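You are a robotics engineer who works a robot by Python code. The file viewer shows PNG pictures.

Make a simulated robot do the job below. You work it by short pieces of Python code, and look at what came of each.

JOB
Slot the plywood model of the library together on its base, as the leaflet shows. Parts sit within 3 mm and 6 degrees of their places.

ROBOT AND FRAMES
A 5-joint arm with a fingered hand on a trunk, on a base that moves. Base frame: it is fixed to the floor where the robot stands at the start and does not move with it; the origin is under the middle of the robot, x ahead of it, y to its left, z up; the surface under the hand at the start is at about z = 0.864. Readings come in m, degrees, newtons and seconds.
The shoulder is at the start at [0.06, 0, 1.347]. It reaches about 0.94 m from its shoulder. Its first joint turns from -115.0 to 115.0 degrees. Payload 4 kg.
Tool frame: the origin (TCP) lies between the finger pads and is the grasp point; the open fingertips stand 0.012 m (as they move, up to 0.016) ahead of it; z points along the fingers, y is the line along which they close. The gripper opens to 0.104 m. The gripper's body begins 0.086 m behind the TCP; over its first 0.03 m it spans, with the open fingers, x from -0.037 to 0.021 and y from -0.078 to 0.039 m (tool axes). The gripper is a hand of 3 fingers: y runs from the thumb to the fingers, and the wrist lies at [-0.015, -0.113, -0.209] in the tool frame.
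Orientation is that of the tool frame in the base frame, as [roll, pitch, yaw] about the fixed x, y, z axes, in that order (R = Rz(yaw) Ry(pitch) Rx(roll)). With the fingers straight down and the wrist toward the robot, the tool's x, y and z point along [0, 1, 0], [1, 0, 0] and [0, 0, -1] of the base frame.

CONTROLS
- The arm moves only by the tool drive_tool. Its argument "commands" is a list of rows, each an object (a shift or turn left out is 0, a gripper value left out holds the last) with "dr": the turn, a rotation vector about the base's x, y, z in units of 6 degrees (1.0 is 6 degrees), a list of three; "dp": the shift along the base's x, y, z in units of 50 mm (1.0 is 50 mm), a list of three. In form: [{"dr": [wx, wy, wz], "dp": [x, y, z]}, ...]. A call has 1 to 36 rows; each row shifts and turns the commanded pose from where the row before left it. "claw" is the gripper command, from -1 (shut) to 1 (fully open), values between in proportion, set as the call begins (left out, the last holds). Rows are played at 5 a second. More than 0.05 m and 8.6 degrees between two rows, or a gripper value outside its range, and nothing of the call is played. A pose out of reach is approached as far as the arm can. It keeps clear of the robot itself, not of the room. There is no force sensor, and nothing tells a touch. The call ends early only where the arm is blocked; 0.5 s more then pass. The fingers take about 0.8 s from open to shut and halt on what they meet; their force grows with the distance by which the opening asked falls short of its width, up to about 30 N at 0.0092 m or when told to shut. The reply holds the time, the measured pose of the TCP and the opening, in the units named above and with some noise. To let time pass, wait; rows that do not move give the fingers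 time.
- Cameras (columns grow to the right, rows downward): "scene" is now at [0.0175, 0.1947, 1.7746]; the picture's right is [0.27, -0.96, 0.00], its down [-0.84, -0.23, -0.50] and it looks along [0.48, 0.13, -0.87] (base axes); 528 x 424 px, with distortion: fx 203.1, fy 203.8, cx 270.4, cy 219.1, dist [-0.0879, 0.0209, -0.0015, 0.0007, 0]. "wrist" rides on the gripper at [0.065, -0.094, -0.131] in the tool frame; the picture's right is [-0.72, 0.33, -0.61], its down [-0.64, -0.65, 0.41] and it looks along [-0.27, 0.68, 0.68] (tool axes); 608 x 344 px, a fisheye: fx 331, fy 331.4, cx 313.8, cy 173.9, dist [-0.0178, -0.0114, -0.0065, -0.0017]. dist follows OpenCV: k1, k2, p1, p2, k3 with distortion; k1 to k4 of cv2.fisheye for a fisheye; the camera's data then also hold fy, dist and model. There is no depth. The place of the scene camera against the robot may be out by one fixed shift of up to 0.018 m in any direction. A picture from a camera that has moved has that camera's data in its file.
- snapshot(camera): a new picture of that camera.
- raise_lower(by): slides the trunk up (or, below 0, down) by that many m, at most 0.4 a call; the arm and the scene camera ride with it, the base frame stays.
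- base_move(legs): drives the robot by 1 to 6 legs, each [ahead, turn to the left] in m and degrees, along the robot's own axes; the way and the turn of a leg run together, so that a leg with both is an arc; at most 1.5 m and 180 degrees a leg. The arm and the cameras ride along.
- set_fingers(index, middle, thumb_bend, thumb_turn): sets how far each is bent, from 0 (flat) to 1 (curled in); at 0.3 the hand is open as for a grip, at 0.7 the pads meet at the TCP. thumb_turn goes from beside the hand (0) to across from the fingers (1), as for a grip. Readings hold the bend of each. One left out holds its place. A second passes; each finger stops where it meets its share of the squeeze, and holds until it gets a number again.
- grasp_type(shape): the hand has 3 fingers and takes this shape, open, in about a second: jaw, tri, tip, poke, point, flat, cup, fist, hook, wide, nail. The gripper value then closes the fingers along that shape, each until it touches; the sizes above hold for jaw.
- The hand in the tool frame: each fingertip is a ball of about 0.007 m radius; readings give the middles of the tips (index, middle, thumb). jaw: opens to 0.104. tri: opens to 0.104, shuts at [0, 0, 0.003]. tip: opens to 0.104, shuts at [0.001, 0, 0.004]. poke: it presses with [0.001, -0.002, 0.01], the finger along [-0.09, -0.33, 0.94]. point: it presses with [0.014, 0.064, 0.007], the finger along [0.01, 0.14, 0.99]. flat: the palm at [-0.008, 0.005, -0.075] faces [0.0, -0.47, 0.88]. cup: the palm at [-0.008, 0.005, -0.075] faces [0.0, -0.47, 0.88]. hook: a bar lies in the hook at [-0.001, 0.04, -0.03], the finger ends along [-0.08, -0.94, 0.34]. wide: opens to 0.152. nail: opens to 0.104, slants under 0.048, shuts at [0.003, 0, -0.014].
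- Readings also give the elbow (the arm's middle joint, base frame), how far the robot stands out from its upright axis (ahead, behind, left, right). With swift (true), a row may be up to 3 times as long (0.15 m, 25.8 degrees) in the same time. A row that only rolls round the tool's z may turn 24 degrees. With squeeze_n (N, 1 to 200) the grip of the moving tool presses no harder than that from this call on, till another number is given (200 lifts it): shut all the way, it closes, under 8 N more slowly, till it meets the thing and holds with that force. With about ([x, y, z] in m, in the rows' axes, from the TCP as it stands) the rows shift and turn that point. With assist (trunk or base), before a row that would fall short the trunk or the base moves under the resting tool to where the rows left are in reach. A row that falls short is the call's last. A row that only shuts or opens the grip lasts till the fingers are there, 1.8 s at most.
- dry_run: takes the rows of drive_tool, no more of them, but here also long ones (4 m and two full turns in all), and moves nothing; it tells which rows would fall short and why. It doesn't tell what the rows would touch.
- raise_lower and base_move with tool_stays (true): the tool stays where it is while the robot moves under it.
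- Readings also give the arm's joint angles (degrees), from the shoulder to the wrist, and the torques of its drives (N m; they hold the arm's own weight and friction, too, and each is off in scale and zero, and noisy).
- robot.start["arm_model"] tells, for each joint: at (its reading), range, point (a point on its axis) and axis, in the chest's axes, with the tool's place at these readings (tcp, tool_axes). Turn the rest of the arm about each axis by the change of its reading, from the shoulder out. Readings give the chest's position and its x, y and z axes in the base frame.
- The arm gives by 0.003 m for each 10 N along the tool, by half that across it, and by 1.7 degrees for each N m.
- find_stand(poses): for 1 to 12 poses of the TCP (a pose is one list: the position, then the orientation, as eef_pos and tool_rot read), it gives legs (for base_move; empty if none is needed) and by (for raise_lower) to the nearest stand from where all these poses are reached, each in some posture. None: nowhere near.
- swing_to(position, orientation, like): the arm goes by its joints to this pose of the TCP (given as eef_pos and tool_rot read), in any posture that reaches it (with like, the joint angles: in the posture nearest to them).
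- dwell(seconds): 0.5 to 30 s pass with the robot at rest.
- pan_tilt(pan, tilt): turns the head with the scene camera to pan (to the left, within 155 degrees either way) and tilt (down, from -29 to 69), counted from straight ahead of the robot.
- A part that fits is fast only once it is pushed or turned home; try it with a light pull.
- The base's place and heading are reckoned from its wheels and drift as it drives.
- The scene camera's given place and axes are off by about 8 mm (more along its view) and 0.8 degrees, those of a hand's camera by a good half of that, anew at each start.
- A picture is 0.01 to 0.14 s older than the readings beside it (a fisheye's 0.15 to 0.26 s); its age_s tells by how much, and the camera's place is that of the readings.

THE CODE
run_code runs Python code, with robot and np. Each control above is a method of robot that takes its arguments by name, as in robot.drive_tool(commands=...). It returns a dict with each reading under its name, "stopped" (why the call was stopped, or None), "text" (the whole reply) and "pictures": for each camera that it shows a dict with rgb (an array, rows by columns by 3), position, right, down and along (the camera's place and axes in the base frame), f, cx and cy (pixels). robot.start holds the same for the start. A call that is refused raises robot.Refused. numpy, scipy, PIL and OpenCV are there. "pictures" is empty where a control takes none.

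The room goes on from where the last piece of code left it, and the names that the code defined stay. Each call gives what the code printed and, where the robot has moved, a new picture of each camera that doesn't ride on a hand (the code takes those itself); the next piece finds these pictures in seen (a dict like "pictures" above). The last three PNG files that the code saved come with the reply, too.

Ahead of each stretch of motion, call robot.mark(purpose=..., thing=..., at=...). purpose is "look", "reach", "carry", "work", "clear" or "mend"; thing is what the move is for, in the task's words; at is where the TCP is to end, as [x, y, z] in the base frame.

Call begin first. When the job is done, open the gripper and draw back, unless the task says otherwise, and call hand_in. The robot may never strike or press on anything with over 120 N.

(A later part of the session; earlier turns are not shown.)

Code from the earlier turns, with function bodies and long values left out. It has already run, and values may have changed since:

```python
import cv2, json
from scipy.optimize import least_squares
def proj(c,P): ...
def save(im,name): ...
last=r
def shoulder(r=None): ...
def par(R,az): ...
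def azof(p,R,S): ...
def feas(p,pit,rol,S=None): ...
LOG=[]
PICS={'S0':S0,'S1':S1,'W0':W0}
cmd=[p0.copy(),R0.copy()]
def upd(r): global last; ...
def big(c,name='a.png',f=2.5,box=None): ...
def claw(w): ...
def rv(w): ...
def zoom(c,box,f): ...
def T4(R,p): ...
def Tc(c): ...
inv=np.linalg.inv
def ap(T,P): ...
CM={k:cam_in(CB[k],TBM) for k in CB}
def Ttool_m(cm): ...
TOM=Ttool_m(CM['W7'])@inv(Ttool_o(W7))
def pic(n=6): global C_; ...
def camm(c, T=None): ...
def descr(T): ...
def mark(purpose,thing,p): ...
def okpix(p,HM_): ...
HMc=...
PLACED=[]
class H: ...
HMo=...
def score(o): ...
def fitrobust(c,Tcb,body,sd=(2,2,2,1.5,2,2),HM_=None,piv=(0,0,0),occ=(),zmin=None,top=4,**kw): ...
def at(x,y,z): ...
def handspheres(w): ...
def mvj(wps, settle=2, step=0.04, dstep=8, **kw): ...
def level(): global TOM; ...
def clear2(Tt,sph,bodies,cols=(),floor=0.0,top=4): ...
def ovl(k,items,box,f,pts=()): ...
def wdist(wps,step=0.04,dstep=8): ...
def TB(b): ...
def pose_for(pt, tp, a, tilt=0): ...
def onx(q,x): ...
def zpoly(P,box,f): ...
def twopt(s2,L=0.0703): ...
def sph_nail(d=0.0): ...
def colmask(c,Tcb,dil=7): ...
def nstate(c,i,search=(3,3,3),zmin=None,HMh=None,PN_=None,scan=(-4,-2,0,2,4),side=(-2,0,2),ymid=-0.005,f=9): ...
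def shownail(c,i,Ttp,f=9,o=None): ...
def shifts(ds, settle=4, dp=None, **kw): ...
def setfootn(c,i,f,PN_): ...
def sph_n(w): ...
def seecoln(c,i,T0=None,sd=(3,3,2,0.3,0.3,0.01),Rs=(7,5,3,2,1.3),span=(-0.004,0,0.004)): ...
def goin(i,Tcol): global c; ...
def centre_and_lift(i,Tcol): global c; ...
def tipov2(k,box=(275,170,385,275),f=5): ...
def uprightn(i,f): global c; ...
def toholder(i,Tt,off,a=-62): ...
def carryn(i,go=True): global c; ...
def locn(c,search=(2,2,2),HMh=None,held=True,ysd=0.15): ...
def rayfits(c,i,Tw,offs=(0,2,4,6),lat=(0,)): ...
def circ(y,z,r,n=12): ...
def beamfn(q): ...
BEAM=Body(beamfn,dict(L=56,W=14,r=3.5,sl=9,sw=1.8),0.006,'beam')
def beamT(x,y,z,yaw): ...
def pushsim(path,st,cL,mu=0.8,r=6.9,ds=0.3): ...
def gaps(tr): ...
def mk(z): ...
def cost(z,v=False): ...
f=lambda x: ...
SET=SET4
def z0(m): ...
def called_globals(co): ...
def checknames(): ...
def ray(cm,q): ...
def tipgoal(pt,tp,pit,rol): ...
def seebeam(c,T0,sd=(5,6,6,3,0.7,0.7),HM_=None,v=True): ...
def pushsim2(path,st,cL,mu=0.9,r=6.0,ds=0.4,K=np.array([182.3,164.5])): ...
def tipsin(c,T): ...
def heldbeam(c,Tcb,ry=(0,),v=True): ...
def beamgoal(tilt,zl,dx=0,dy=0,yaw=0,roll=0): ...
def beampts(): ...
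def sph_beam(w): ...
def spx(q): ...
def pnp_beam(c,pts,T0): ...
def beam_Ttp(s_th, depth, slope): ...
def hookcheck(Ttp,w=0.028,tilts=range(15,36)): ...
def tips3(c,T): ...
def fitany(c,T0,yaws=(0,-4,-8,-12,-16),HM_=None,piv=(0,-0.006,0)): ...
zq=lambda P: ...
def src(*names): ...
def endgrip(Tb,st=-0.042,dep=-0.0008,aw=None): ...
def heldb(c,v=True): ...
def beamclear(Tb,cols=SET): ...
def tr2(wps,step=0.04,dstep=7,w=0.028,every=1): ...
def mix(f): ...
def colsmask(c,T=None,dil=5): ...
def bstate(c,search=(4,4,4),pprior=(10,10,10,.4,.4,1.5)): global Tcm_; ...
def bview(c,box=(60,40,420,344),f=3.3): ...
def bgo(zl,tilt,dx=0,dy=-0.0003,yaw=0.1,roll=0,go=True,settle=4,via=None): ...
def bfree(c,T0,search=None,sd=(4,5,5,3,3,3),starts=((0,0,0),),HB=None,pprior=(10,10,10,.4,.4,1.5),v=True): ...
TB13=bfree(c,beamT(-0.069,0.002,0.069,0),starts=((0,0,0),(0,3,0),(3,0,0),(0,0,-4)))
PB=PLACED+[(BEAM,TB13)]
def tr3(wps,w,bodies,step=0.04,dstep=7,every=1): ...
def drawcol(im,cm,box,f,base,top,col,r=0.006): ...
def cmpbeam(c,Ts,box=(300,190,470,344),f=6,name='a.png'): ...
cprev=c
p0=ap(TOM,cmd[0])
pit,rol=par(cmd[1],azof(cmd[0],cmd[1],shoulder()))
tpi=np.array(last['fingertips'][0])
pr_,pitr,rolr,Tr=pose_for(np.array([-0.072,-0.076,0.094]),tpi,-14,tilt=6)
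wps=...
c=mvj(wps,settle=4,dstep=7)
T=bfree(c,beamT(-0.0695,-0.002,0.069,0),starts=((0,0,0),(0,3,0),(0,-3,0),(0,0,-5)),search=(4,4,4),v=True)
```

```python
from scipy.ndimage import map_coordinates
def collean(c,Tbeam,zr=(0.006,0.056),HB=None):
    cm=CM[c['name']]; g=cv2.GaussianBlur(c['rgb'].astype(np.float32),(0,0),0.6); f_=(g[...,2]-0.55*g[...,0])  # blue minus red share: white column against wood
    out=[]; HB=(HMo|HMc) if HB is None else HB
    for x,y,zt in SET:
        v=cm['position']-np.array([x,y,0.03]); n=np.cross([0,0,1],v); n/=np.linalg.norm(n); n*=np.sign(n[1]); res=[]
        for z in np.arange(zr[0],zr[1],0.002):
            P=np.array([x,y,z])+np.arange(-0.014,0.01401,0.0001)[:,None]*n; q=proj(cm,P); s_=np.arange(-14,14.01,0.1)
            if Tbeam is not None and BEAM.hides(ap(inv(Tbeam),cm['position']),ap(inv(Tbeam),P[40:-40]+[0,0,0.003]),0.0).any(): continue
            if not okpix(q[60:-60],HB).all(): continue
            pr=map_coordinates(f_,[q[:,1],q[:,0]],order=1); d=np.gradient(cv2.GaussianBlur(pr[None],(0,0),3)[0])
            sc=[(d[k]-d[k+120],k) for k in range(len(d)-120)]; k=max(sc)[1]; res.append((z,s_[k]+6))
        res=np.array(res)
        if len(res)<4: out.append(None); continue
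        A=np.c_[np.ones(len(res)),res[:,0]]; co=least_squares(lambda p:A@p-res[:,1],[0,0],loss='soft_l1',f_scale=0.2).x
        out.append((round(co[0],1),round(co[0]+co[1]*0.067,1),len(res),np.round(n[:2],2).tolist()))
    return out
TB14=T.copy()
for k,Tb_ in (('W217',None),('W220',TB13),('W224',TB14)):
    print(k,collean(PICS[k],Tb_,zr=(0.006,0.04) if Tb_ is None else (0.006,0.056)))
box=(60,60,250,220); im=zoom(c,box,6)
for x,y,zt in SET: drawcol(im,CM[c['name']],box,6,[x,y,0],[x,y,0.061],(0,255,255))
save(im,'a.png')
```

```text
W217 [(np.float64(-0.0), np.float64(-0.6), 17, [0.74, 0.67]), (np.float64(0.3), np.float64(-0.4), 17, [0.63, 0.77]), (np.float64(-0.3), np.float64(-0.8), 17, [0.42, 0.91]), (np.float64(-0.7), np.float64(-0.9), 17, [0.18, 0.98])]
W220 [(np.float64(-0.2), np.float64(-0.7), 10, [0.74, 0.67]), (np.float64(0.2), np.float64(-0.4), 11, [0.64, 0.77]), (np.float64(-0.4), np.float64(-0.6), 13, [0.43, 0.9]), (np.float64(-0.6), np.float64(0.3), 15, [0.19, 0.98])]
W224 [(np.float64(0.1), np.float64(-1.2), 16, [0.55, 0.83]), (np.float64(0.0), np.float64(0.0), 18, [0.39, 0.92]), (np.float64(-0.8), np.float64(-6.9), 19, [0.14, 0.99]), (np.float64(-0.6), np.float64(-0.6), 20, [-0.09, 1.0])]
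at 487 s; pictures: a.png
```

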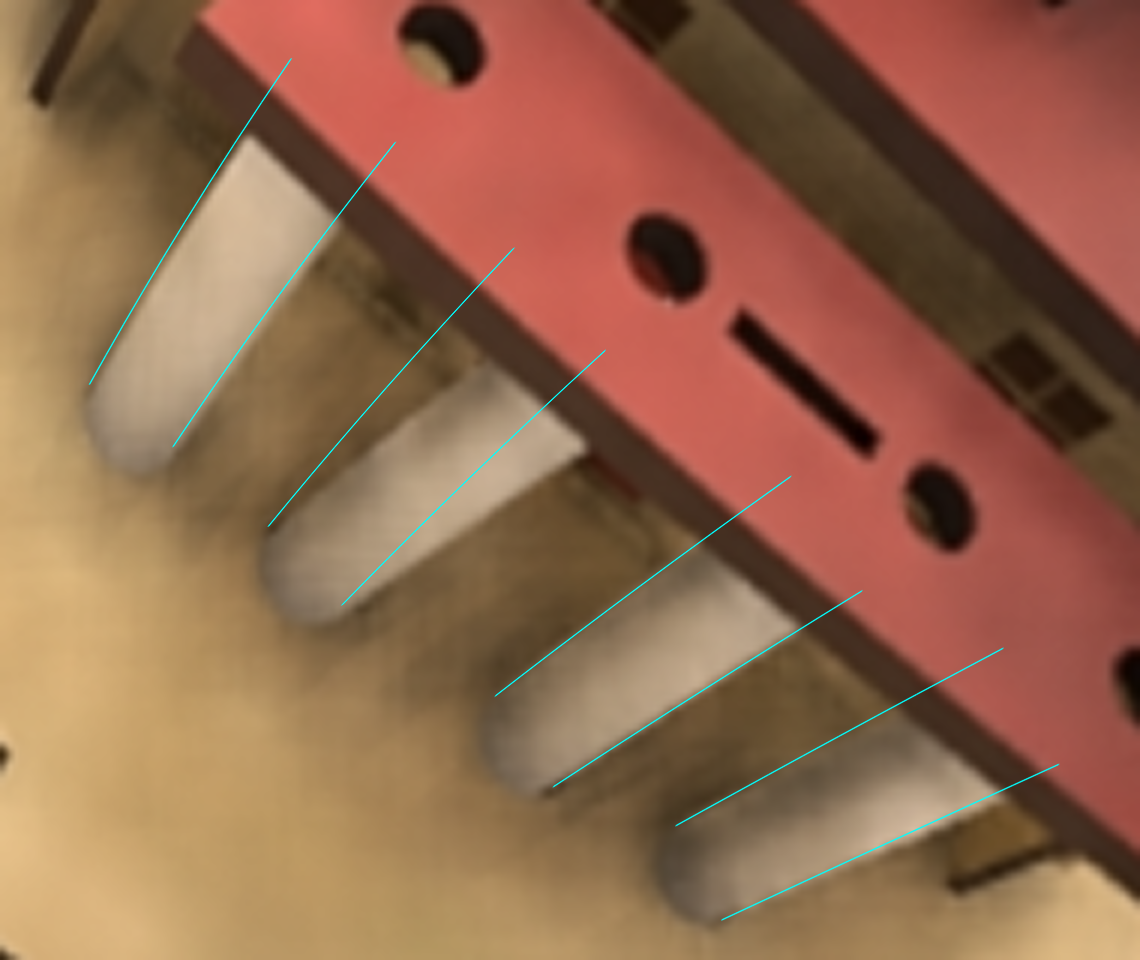

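```python
am=robot.start['arm_model']
level()
def twotips(tips,pi,a,dz=0.0):
    # index tip at pi, thumb level with it (dz higher), tool turned by a
    Ti=inv(TOM); So=shoulder()
    def pose(x): return TOM@T4(feas(x[:3],x[3],x[4],So),x[:3])
    def f(x):
        T=pose(x); Q=ap(T,tips); R=T[:3,:3]; return np.r_[(Q[0]-pi)*1e3,(Q[2,2]-Q[0,2]-dz)*1e3,np.degrees(np.arctan2(R[2,0],-R[2,2]))-a]
    s=least_squares(f,list(ap(Ti,pi))+[8,a*1.4]); T=pose(s.x); print(descr(T),(ap(T,tips)*1e3).round(1).tolist()); return T[:3,3],s.x[3],s.x[4],T
tips0=np.array([[0.006,0.008,0.004],[-0.011,0.008,0.004],[0,-0.009,0.003]])
PB=PLACED+[(BEAM,TB14)]
for a in (-14,-18):
    p,pit_,rol_,T=twotips(tips0,np.array([-0.0655,-0.055,0.0802]),a); print(clear2(T,handspheres(0.002),PB,SET,top=4))
p,pit_,rol_,T=twotips(tips0,np.array([-0.066,-0.055,0.0855]),-16)
p0=ap(TOM,cmd[0]); pit,rol=par(cmd[1],azof(cmd[0],cmd[1],shoulder()))
wps=[(p0+[0.002,0.004,0.0],pit,rol),(p0+[0.008,0.010,-0.001],(pit+pit_)/2,(rol+rol_)/2),(p+[-0.003,-0.001,0.004],pit_,rol_),(p,pit_,rol_)]
rows=tr3(wps,0.012,PB)
```

```text
p [-74.74 -58.67  84.35] yaw -7.57 pit 8.11 a -14.00 [[-65.5, -55.0, 80.2], [-68.2, -71.3, 84.3], [-83.3, -58.3, 80.2]]
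[(-0.5, 'beam', 'thumb'), (2.7, 'roof', 'index'), (9.1, 'col0', 'index'), (10.6, 'side wall R', 'middle')]
p [-74.57 -58.92  84.48] yaw -3.54 pit 9.37 a -18.00 [[-65.5, -55.0, 80.2], [-67.4, -71.1, 85.4], [-83.0, -59.3, 80.2]]
[(-0.5, 'beam', 'thumb'), (3.0, 'roof', 'index'), (9.1, 'col0', 'index'), (10.6, 'side wall R', 'middle')]
p [-75.15 -58.8   89.72] yaw -5.54 pit 8.75 a -16.00 [[-66.0, -55.0, 85.5], [-68.3, -71.2, 90.1], [-83.6, -58.8, 85.5]]
0 p [-95.12 -70.64  96.72] yaw -9.75 pit 6.10 a -13.73 wd 0.320 [(13.8, 'beam', 'index'), (22.5, 'roof', 'index')]
1 p [-89.12 -64.64  95.72] yaw -7.83 pit 7.43 a -14.84 wd 0.316 [(12.0, 'beam', 'index'), (17.2, 'roof', 'index')]
2 p [-78.15 -59.8   93.72] yaw -5.80 pit 8.75 a -16.00 wd 0.317 [(7.0, 'roof', 'index'), (9.4, 'beam', 'thumb')]
3 p [-75.15 -58.8   89.72] yaw -5.54 pit 8.75 a -16.00 wd 0.319 [(2.5, 'roof', 'index'), (4.6, 'beam', 'thumb')]
every row is in reach
at 487 s; pictures: scene
```

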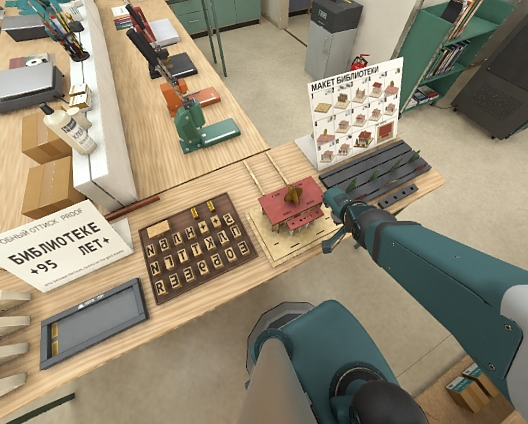

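```python
p,pit_,rol_,T=twotips(tips0,np.array([-0.0655,-0.0535,0.0850]),-16)
wps=[(p0+[0.002,0.004,0.0],pit,rol),(p0+[0.008,0.010,-0.001],(pit+pit_)/2,(rol+rol_)/2),(p+[-0.003,-0.001,0.004],pit_,rol_),(p,pit_,rol_)]
mark('mend','red beam',p)
c=mvj(wps,settle=4,dstep=7,claw=claw(0.002),squeeze_n=16)
level(); T=bfree(c,TB14,sd=(2,2,2,1,1,1),search=(2,2,2),v=True); tips=np.array(c['r']['fingertips']); print(tips,(ap(Ttool_m(CM[c['name']]),tips)*1e3).round(1).tolist(),tips3(c,T)); print(collean(c,T))
```

```text
p [-74.64 -57.33  89.22] yaw -5.34 pit 8.75 a -16.00 [[-65.5, -53.5, 85.0], [-67.7, -69.7, 89.6], [-83.1, -57.4, 85.0]]
W225 t 489.4   open 0.0 J [-66.4, 2.1, 138.4, -8.4, -21.6]
  scene plate:146/0.06 front wall:221/0.40 back wall:5/0.85 side wall L:111/0.24 side wall R:22/0.49 roof:309/0.30 dome A:119/0.57 dome B:108/0.55 e [-0.61 -0.55 -0.07 -0.19  0.61 -0.05] sd [0.04 0.09 0.12 0.06 0.07 0.04]
  tool p [-76.57 -58.52  91.51] yaw -5.46 pit 9.15 a -15.81 vis-read [-0.3 -0.8  1.1]
  beam 346 [-69.7  -4.   70.2] az 89.5 slope 0.1 roll -0.3 holes(bottom) [[-69.4, 38.0, 67.3], [-69.6, 12.0, 67.2], [-69.9, -20.0, 67.2], [-70.1, -46.0, 67.1]] n 428
[[ 0.0055  0.0049  0.0032]
 [-0.0111  0.0015  0.0033]
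 [ 0.0005 -0.0017  0.0023]] [[-70.6, -54.7, 87.8], [-76.2, -70.2, 91.6], [-77.9, -58.5, 88.9]] [[-17.7, -50.6, -0.5], [-21.5, -66.2, -6.0], [-18.8, -54.6, -7.8]]
[(np.float64(0.2), np.float64(-1.3), 16, [0.64, 0.76]), (np.float64(0.1), np.float64(-0.4), 17, [0.51, 0.86]), (np.float64(-0.8), np.float64(-6.7), 19, [0.27, 0.96]), (np.float64(-0.8), np.float64(-0.9), 21, [0.03, 1.0])]
at 489 s; pictures: scene, a.png
```

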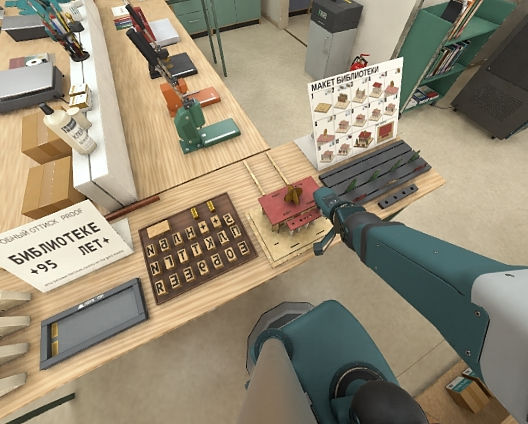

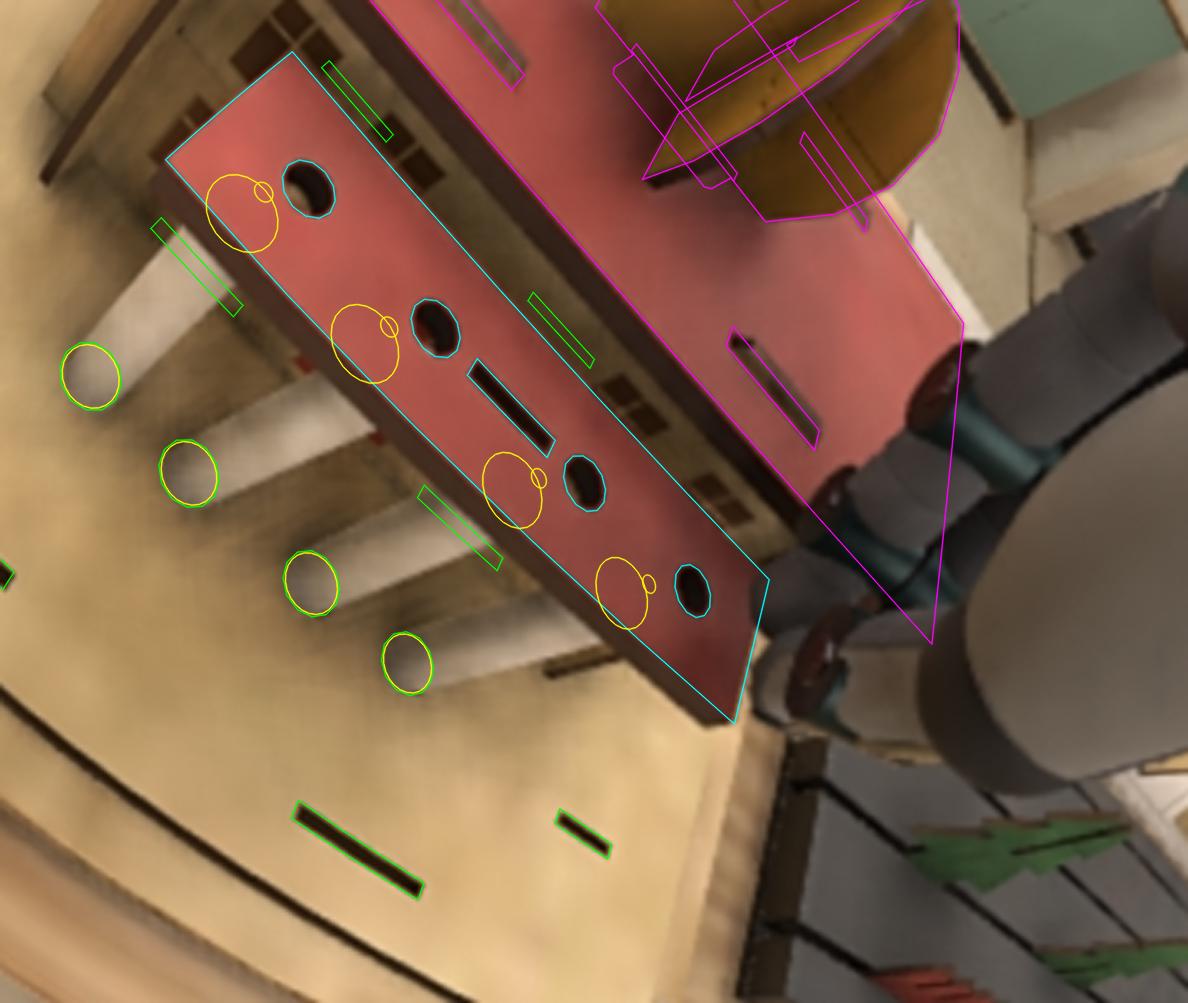

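```python
seen_=set()
for r in LOG:
    if r.get('shape')=='jaw' and r['opening']<0.03:
        k=tuple(r['bend'])
        if k not in seen_: seen_.add(k); print(r['opening'],r['bend'],r['fingertips'])
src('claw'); print(claw(0.002))
```

```text
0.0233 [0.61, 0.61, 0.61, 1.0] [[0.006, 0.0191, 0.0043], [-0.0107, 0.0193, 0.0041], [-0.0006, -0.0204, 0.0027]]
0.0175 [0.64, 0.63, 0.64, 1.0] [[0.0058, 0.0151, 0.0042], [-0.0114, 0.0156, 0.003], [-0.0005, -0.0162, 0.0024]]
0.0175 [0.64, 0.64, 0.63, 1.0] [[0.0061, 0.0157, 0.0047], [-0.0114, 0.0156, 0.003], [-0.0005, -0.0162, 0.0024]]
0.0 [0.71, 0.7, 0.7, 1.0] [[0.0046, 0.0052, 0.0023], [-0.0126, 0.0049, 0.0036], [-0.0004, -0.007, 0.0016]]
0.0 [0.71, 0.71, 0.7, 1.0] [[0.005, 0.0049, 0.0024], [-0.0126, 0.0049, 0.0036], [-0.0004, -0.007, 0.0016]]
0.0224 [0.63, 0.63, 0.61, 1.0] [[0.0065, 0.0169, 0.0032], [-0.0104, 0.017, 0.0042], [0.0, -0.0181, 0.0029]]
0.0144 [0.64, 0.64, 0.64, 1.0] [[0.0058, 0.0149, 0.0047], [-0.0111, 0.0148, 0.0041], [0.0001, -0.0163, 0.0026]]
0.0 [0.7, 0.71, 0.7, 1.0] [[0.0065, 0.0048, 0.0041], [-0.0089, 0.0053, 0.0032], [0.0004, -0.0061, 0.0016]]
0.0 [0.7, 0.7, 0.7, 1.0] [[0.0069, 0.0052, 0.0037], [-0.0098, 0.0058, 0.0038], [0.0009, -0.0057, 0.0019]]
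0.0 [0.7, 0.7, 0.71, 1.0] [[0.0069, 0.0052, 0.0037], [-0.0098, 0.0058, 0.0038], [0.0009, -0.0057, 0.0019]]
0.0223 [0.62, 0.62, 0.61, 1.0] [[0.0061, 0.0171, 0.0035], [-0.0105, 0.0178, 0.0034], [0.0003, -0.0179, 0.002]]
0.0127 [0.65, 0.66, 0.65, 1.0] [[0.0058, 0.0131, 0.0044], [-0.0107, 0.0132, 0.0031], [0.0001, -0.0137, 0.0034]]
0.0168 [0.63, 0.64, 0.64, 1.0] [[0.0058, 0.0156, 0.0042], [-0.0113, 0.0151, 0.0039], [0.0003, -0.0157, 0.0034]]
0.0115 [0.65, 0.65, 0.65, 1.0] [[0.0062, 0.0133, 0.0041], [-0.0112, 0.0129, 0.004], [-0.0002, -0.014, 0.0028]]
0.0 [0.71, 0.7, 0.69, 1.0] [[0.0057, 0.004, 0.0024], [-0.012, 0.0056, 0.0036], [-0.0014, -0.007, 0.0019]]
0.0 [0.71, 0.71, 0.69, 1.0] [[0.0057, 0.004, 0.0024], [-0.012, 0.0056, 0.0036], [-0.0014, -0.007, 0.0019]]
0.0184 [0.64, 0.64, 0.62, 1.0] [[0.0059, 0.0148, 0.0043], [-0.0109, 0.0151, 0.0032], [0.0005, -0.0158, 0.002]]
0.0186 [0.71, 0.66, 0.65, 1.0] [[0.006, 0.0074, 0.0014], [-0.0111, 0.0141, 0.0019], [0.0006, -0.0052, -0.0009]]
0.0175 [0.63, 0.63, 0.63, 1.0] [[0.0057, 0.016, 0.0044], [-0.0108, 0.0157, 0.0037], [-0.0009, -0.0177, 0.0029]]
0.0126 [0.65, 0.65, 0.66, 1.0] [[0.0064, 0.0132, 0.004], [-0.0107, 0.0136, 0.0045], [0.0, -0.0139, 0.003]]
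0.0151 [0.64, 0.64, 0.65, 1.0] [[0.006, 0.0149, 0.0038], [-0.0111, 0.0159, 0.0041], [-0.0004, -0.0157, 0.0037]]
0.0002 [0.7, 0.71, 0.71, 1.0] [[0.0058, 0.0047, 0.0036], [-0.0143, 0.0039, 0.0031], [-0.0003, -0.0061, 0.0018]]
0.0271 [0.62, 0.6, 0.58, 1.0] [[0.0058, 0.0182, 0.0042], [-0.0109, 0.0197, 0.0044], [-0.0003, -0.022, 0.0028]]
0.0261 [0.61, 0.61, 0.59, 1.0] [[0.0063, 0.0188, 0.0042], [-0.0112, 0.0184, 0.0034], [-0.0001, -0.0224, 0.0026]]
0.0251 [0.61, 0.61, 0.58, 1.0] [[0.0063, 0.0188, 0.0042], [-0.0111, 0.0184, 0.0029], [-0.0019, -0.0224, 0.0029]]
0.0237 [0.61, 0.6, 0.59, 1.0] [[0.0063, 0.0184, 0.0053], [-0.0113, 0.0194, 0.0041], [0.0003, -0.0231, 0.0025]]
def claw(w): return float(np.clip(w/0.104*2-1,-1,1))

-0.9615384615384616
at 489 s; pictures: none, as the robot has not moved
```

```python
r=upd(robot.set_fingers(index=0.68,middle=0.66,thumb_bend=0.685)); c=pic(); print(r['time'],r['bend'])
level(); T=bfree(c,TB14,sd=(2,2,2,1,1,1),search=None,v=True); tips=np.array(c['r']['fingertips']); print(tips,(ap(Ttool_m(CM[c['name']]),tips)*1e3).round(1).tolist(),tips3(c,T))
```

```text
490.3 [0.69, 0.66, 0.68, 1.0]
  scene plate:148/0.06 front wall:221/0.41 back wall:5/0.69 side wall L:111/0.24 side wall R:24/0.47 roof:310/0.28 dome A:119/0.58 dome B:107/0.56 e [-0.86 -0.36 -0.94 -0.19  0.58 -0.  ] sd [0.04 0.09 0.12 0.06 0.07 0.04]
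  tool p [-76.56 -58.54  91.49] yaw -5.46 pit 9.12 a -15.81 vis-read [-0.1  0.  -0. ]
  beam 352 [-69.7  -4.   70.2] az 89.4 slope 0.1 roll -0.3 holes(bottom) [[-69.3, 38.0, 67.2], [-69.6, 12.0, 67.2], [-69.9, -20.0, 67.2], [-70.1, -46.0, 67.1]] n 433
[[ 0.0059  0.009   0.0036]
 [-0.0113  0.0127  0.0039]
 [-0.0013 -0.0098  0.0031]] [[-66.5, -54.8, 87.9], [-65.1, -71.6, 92.8], [-86.0, -59.7, 87.3]] [[-17.8, -50.7, 3.6], [-22.8, -67.6, 5.1], [-17.1, -55.9, -15.8]]
at 490 s; pictures: scene, a.png
```

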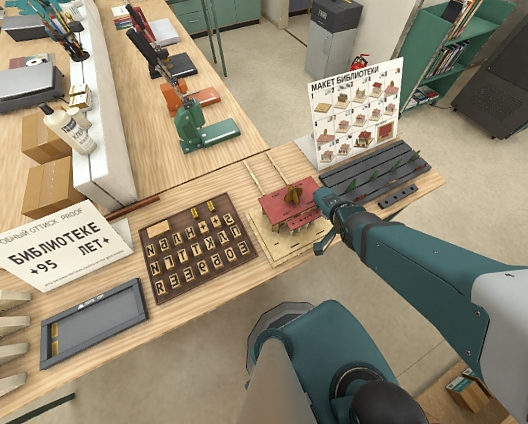

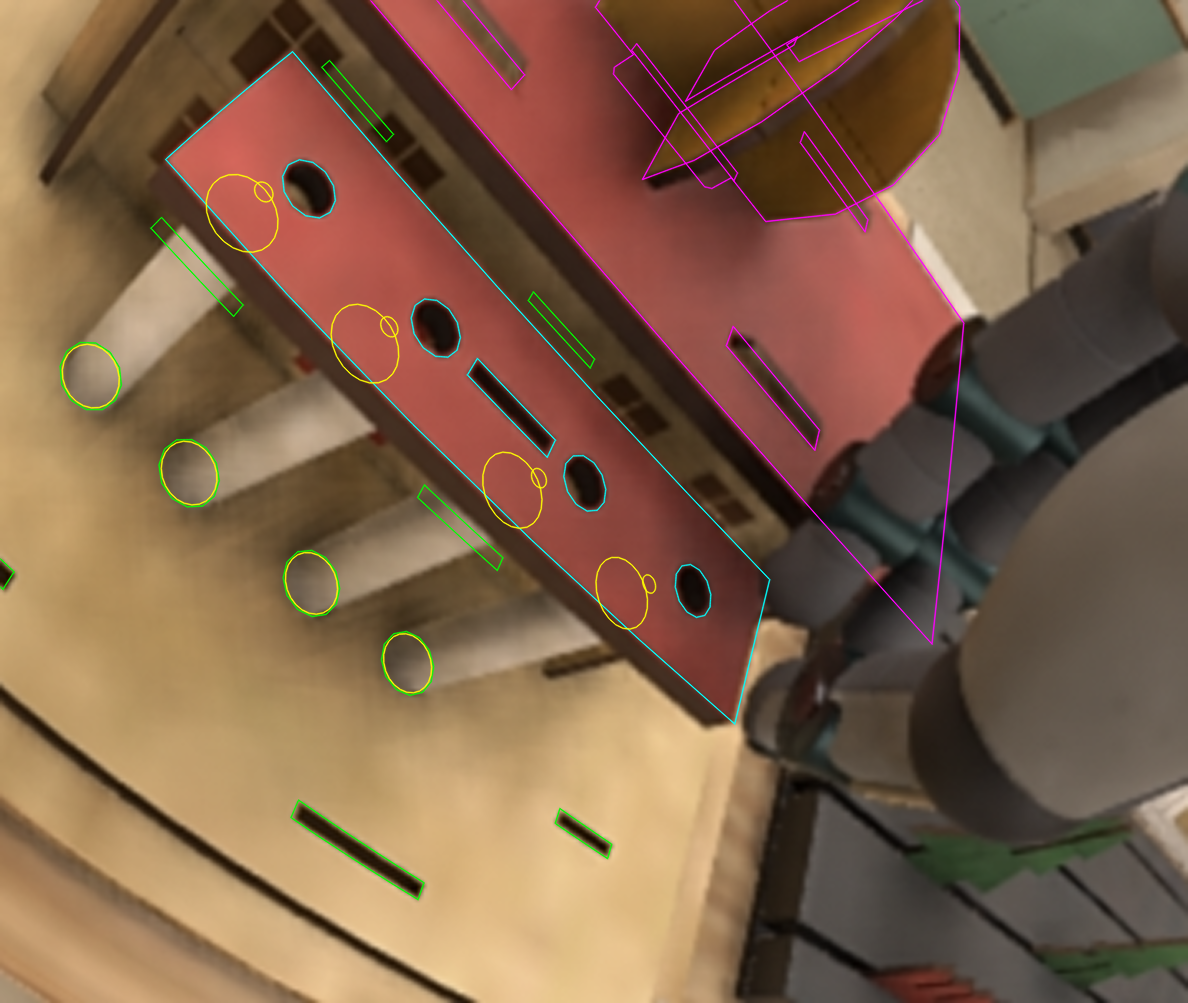

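```python
r=upd(robot.set_fingers(thumb_bend=0.703)); c=pic(); print(r['time'],r['bend'],r['fingertips'])
c=shifts([(1.8,1.2,-2.5),(1.8,1.2,-5.0)],settle=4)
level(); T=bfree(c,TB14,sd=(2,2,2,1,1,1),search=None,v=True); tips=np.array(c['r']['fingertips']); print(tips,(ap(Ttool_m(CM[c['name']]),tips)*1e3).round(1).tolist(),tips3(c,T))
```

```text
491.2 [0.69, 0.66, 0.7, 1.0] [[0.0059, 0.009, 0.0036], [-0.0113, 0.0127, 0.0039], [-0.0011, -0.0086, 0.0026]]
W228 t 492.5  tq [-0.29, -9.0, -5.6, -0.91, 0.07]
  scene plate:152/0.08 front wall:226/0.43 back wall:3/1.39 side wall L:112/0.19 side wall R:23/0.49 roof:297/0.27 dome A:112/0.64 dome B:113/0.51 e [-1.85 -0.71 -0.53 -0.17  0.79 -0.04] sd [0.04 0.09 0.12 0.06 0.07 0.04]
  tool p [-73.85 -58.56  86.31] yaw -5.39 pit 9.18 a -15.73 vis-read [ 0.7  0.4 -0.7]
  beam 344 [-69.7  -4.   70.2] az 89.6 slope 0.2 roll -0.1 holes(bottom) [[-69.4, 38.0, 67.3], [-69.6, 12.0, 67.2], [-69.8, -20.0, 67.1], [-70.0, -46.0, 67.0]] n 415
[[ 0.0059  0.009   0.0036]
 [-0.0113  0.0127  0.0039]
 [-0.0011 -0.0086  0.0026]] [[-63.8, -54.8, 82.7], [-62.4, -71.6, 87.6], [-82.1, -59.6, 82.8]] [[-12.7, -50.7, 6.3], [-17.7, -67.5, 7.8], [-12.7, -55.6, -12.0]]
at 493 s; pictures: scene, a.png
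```

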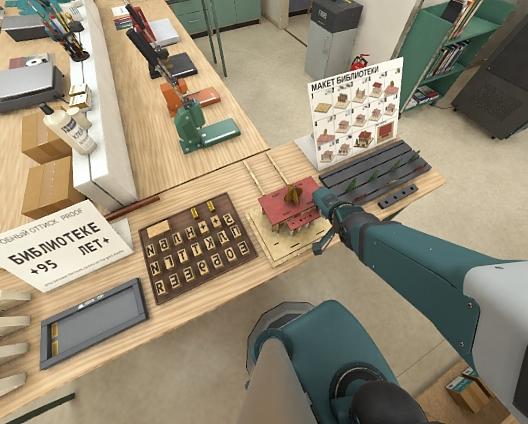

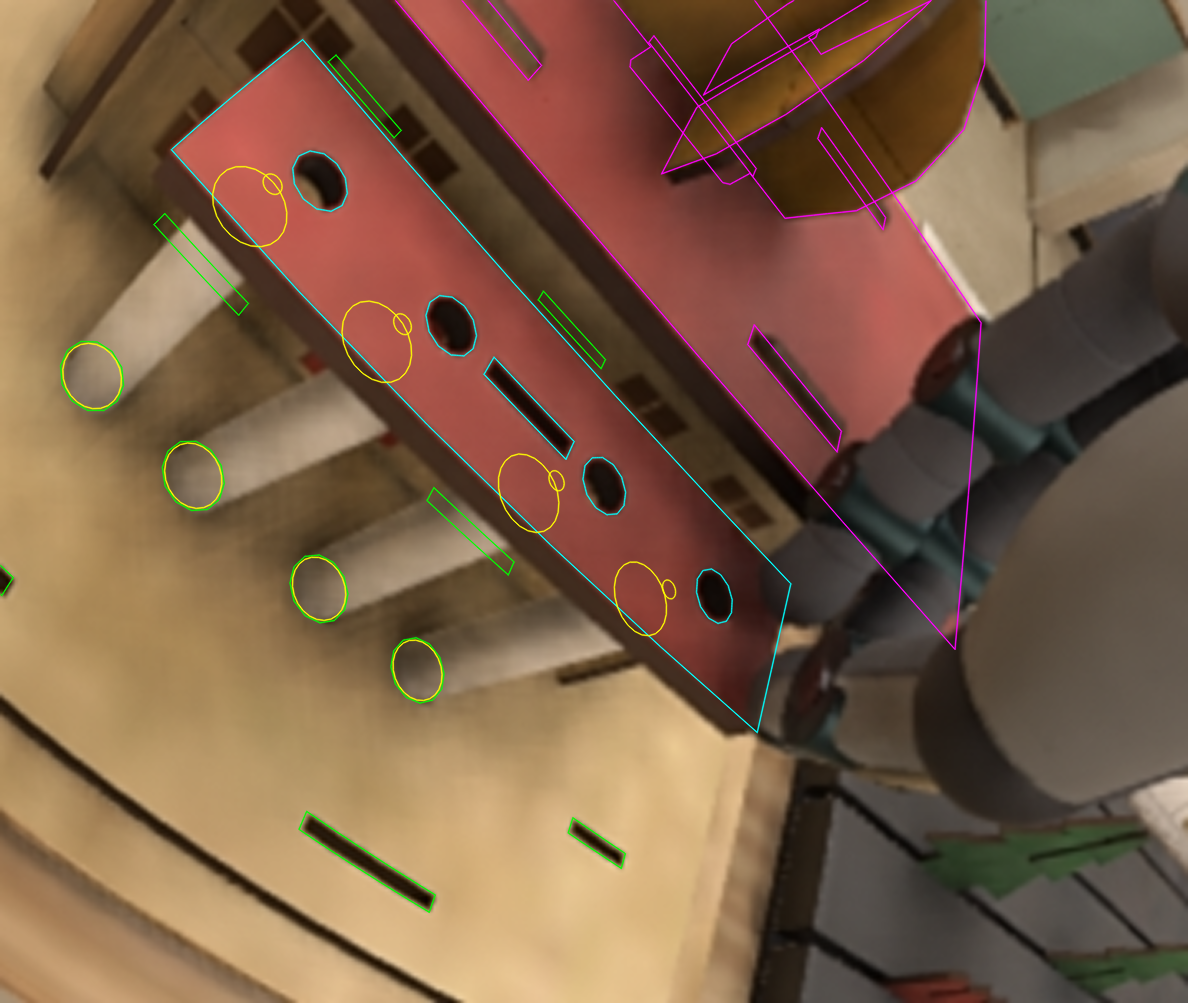

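```python
c=shifts([(0,1.5,-0.7),(0,1.5,-2.0),(0,1.5,-2.9),(0,1.5,-3.5)],settle=4)
def tiltT(T0,th,py=-0.042):
    pv=at(-0.070,py,0.067); return pv@T4(rv(np.radians([th,0,0])),[0,0,0])@inv(pv)@T0
def bfree2(c,T0,ths=(0,3,6,10),**kw):
    best=None; Tm=Tc(camm(c))
    for th in ths:
        try: Tb,o,cov=fitrobust(c,inv(tiltT(T0,th))@Tm,BEAM,sd=(2,2,2,2,2,2),HM_=HMo|HMc,verbose=False)
        except Exception: continue
        if best is None or score(o)>best[0]: best=(score(o),Tb)
    T=bfree(c,Tm@inv(best[1]),sd=(1,1,1,1,1,1),**kw); print(tips3(c,T)); print([(float(x[0]),float(x[1])) if x else None for x in collean(c,T)]); return T
level(); T=bfree2(c,TB14)
```

```text
W229 t 494.2  tq [-0.4, -9.02, -5.61, -0.91, 0.07]
  scene plate:158/0.08 front wall:224/0.36 back wall:7/1.32 side wall L:114/0.39 side wall R:21/0.65 roof:280/0.25 dome A:103/0.50 dome B:74/0.60 e [-0.78  0.75 -0.93 -0.24  0.62  0.04] sd [0.04 0.09 0.12 0.06 0.07 0.04]
  tool p [-74.2  -56.48  81.32] yaw -5.11 pit 9.09 a -15.83 vis-read [-0.1 -1.  -0.1]
  beam 318 [-68.4  -2.   67.6] az 88.5 slope 3.2 roll -3.5 holes(bottom) [[-67.4, 40.1, 67.0], [-68.1, 14.2, 65.5], [-69.0, -17.7, 63.7], [-69.7, -43.7, 62.3]] n 406
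[[-12.1, -50.1, 5.2], [-19.3, -66.4, 6.3], [-12.5, -55.3, -13.4]]
[(0.0, -1.2), (-0.3, -0.6), (-0.4, -0.5), (-0.6, -0.3)]
at 494 s; pictures: scene, a.png
```

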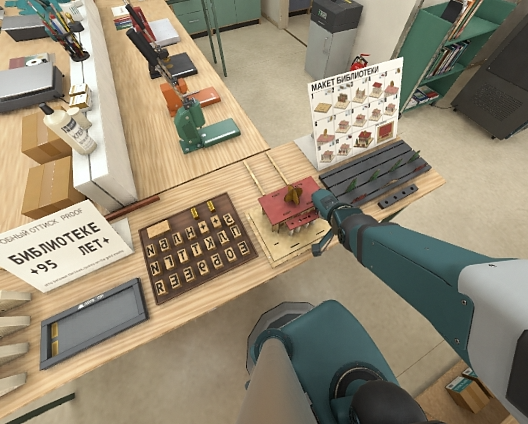

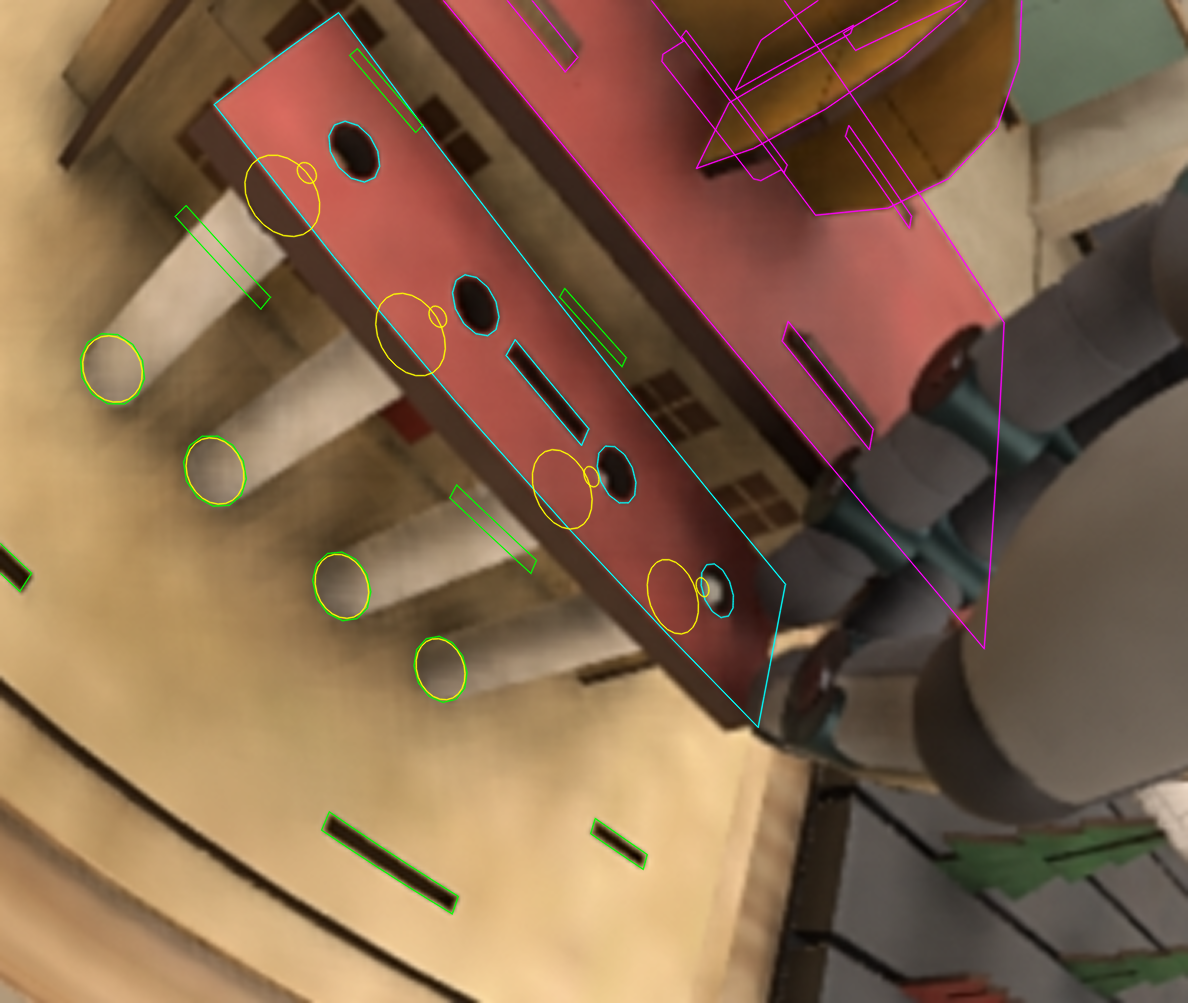

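```python
TB15=T.copy()
c=shifts([(0,0,-1.6),(0,0,-2.6),(0,0,-3.1),(0,0,-3.1),(0.1,0.6,-3.1,0.1,-1.0),(0.2,1.2,-3.1,0.2,-2.0)],settle=4)
level(); T=bfree2(c,TB15,ths=(-3,0,3,6,10))
```

```text
W230 t 496.7  tq [-0.64, -7.49, -4.35, -0.65, 0.08]
  scene plate:161/0.09 front wall:256/0.42 back wall:4/1.55 side wall L:113/0.11 side wall R:18/1.28 roof:213/0.26 dome A:105/0.47 dome B:102/0.23 e [-1.1  -1.25 -1.19 -0.43  0.98 -0.21] sd [0.05 0.09 0.15 0.07 0.09 0.04]
  tool p [-73.94 -55.57  78.2 ] yaw -3.25 pit 9.12 a -17.05 vis-read [-0.   0.4 -0.5]
  beam 282 [-67.5  -1.5  75.6] az 91.6 slope 13.8 roll -10.0 holes(bottom) [[-69.2, 40.0, 82.7], [-68.5, 14.7, 76.5], [-67.6, -16.3, 68.9], [-66.9, -41.6, 62.7]] n 389
[[-11.3, -48.5, 0.8], [-18.8, -64.4, -2.2], [-9.3, -53.9, -16.6]]
[(0.7, 2.8), (0.0, -0.6), (-0.1, -0.8), (-0.5, -0.9)]
at 497 s; pictures: scene, a.png
```

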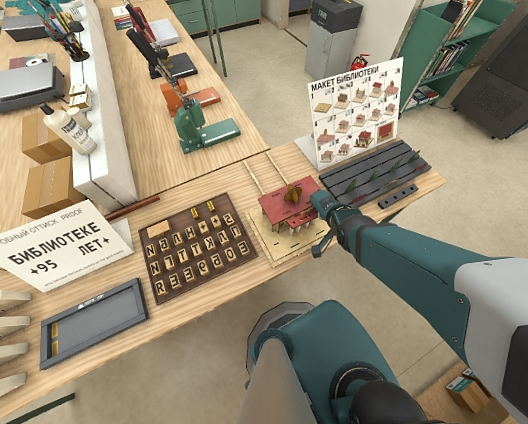

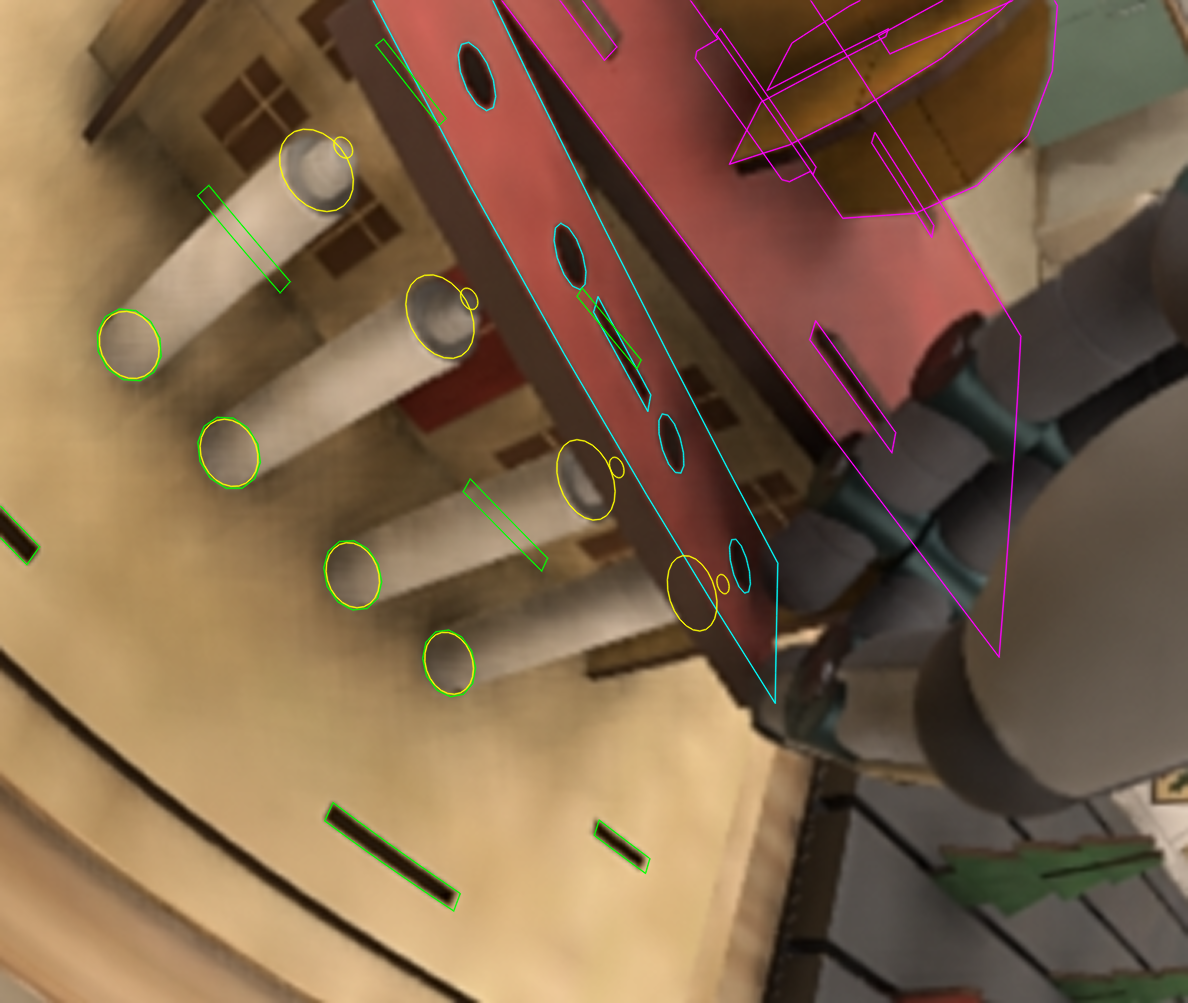

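```python
TB16=T.copy()
c=shifts([(-0.2,-0.2,0.4),(-0.4,-0.4,0.8),(-0.6,-0.6,1.2),(-0.7,-0.7,1.5)],settle=4)
level(); T=bfree2(c,TB16,ths=(0,-4,-8,-11,-14))
```

```text
W231 t 498.8  tq [-0.33, -9.04, -5.49, -0.88, 0.07]
  scene plate:156/0.07 front wall:198/0.25 back wall:6/1.53 side wall L:111/0.18 side wall R:9/1.27 roof:259/0.25 dome A:99/0.36 dome B:100/0.21 e [ 0.24 -0.43 -1.68 -0.47  0.68  0.09] sd [0.04 0.09 0.14 0.06 0.08 0.04]
  tool p [-75.02 -56.21  79.32] yaw -3.29 pit 8.77 a -17.08 vis-read [-1.3 -0.1  0.3]
  beam 338 [-71.2  -1.   67.5] az 92.8 slope 3.9 roll -1.0 holes(bottom) [[-73.4, 41.0, 67.4], [-72.1, 15.1, 65.6], [-70.5, -16.8, 63.4], [-69.2, -42.7, 61.7]] n 407
[[-10.6, -50.3, 5.2], [-17.6, -66.6, 3.8], [-11.6, -55.0, -15.4]]
[(0.3, 0.3), (-0.0, -0.7), (-0.1, -1.1), (-0.4, -1.1)]
at 499 s; pictures: scene, a.png
```

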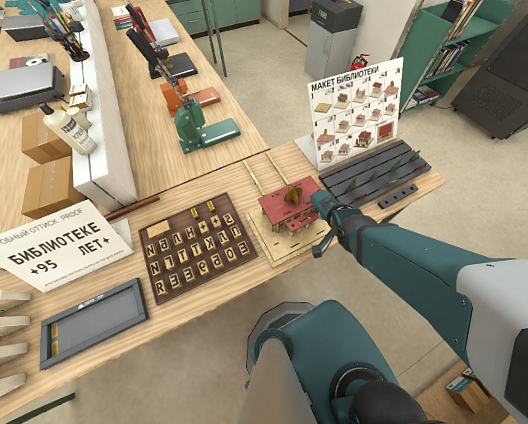

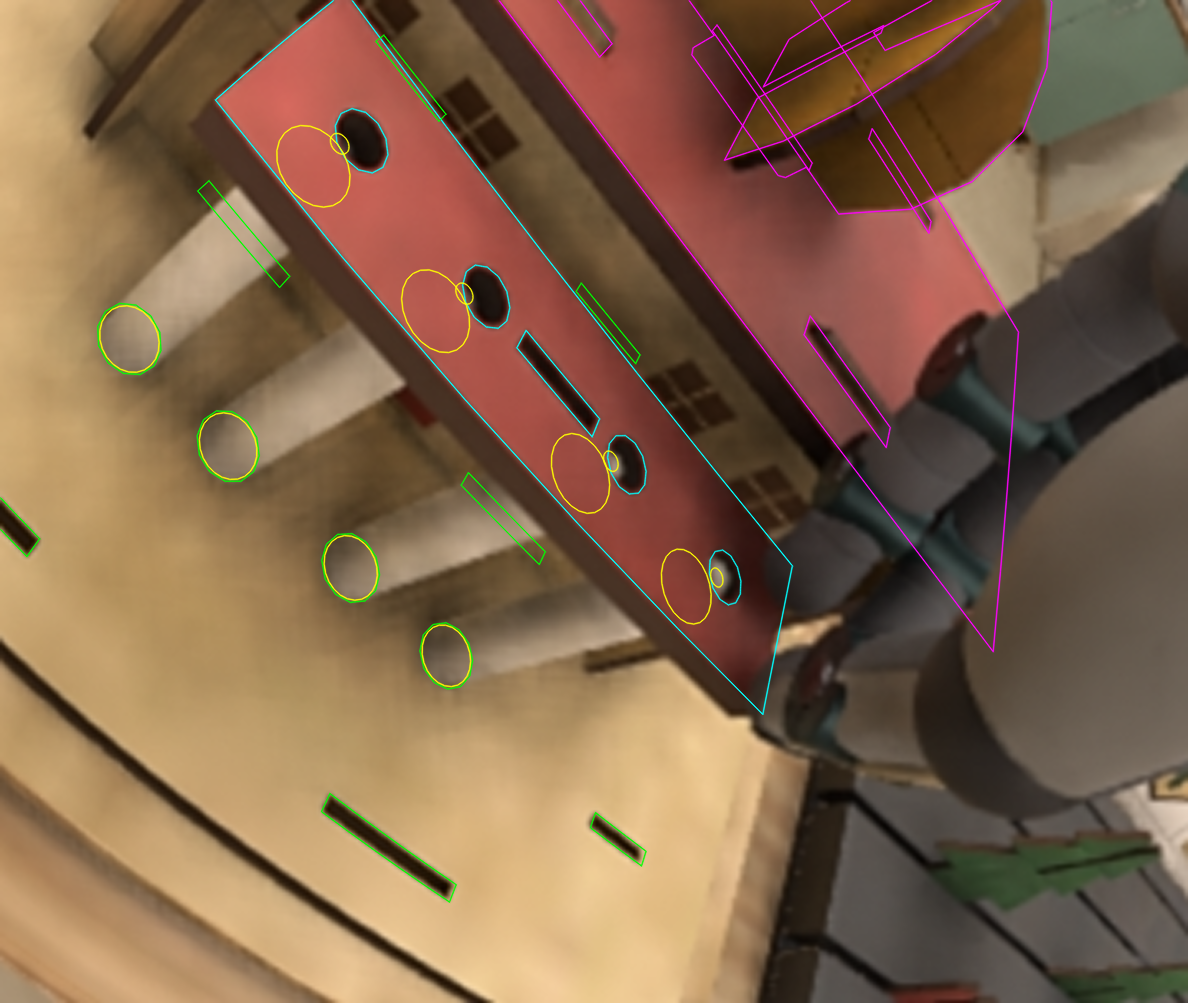

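```python
TB17=T.copy(); level(); PB=PLACED+[(BEAM,TB17)]
p0=ap(TOM,cmd[0]); pit,rol=par(cmd[1],azof(cmd[0],cmd[1],shoulder()))
tpi=np.array([0.0062,0.0133,0.0041])
pn,pitn,roln,Tn=pose_for(np.array([-0.0883-0.007-0.0035,0.039,0.0745]),tpi,-2,tilt=1); print(descr(Tn),pitn,roln,clear2(Tn,handspheres(0.012),PB,SET,top=3))
wps=[(p0+[-0.002,0,0.007],pit,rol),(p0+[-0.020,0.012,0.014],pit*0.8+pitn*0.2,rol*0.8+roln*0.2),([-0.116,0.005,0.090],pit*0.2+pitn*0.8,rol*0.25+roln*0.75),(pn+[-0.004,-0.002,0.002],pitn,roln),(pn,pitn,roln)]
rows=tr3(wps,0.012,PB)
```

```text
p [-113.07   35.57   78.58] yaw -10.84 pit 1.00 a -2.00 1.0452437649235158 -3.2457215631660543 [(2.3, 'beam', 'index'), (17.5, 'col3', 'index'), (20.6, 'col2', 'middle')]
0 p [-77.02 -56.21  86.32] yaw -3.27 pit 8.18 a -17.39 wd 0.316 [(2.4, 'roof', 'index'), (8.6, 'beam', 'thumb')]
1 p [-95.02 -44.21  93.32] yaw -6.26 pit 7.14 a -13.95 wd 0.305 [(14.6, 'beam', 'index'), (15.8, 'col0', 'index')]
2 p [-105.51  -19.61   91.66] yaw -8.60 pit 5.13 a -9.44 wd 0.299 [(11.9, 'beam', 'index'), (19.6, 'col1', 'index')]
3 p [-116.    5.   90.] yaw -10.73 pit 2.73 a -5.33 wd 0.294 [(13.8, 'beam', 'index'), (27.1, 'col2', 'index')]
4 p [-117.07   33.57   80.58] yaw -11.27 pit 1.00 a -2.00 wd 0.290 [(6.8, 'beam', 'index'), (22.2, 'col3', 'index')]
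5 p [-113.07   35.57   78.58] yaw -10.84 pit 1.00 a -2.00 wd 0.293 [(2.3, 'beam', 'index'), (17.5, 'col3', 'index')]
every row is in reach
at 499 s; pictures: scene
```

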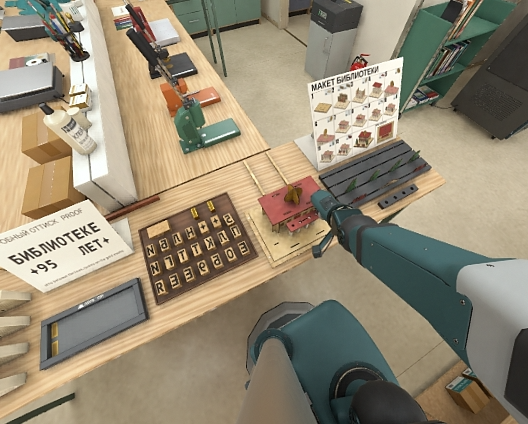

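```python
tpi=np.array(last['fingertips'][0])
pn,pitn,roln,Tn=pose_for(np.array([-0.0886-0.007-0.0042,0.046,0.0745]),tpi,1,tilt=1); print(descr(Tn),pitn,roln,(ap(Tn,np.array(last['fingertips']))*1e3).round(1).tolist())
wps=[(p0+[-0.002,0,0.007],pit,rol),(p0+[-0.020,0.012,0.014],pit*0.8+pitn*0.2,rol*0.8+roln*0.2),([-0.115,0.010,0.090],pit*0.2+pitn*0.8,rol*0.25+roln*0.75),(pn+[-0.004,-0.002,0.002],pitn,roln),(pn,pitn,roln)]
print(wdist(wps,dstep=7))
mark('mend','red beam',pn)
c=mvj(wps,settle=4,dstep=7)
level(); T=bfree(c,TB17,sd=(2,2,2,1,1,1),starts=((0,0,0),(2,0,-3)),search=(3,3,3),v=True); print(tips3(c,T)); print(collean(c,T)); big(c,'b.png',2.2)
```

```text
p [-111.77   41.84   78.79] yaw -14.24 pit 1.00 a 1.00 1.0113160874554261 1.6236860018390056 [[-99.8, 46.0, 74.5], [-102.8, 28.5, 74.8], [-120.7, 43.2, 75.9]]
[0.316 0.305 0.299 0.293 0.289 0.292]
W232 t 501.1   open 0.0042 J [-75.9, -4.1, 143.5, 2.4, 1.3]
  scene plate:71/0.09 front wall:164/0.51 back wall:27/0.37 side wall L:97/0.27 roof:194/0.26 dome A:64/0.34 dome B:2/1.01 e [-0.08  0.07 -0.33 -0.13  0.48  0.35] sd [0.16 0.25 0.2  0.15 0.09 0.14]
  tool p [-111.65   41.41   79.25] yaw -14.55 pit 1.69 a 1.00 vis-read [-0.3  1.4  0.5]
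  beam 46 [-73.6   0.1  67.7] az 91.4 slope 4.2 roll 5.8 holes(bottom) [[-74.4, 42.2, 67.8], [-73.7, 16.2, 65.9], [-72.9, -15.7, 63.5], [-72.3, -41.6, 61.6]] n 59
[[-7.9, 45.3, -25.3], [-8.4, 29.1, -27.7], [-9.9, 44.4, -45.0]]
[None, None, None, (np.float64(-0.5), np.float64(-0.9), 15, [0.57, 0.82])]
at 501 s; pictures: scene, a.png, b.png
```

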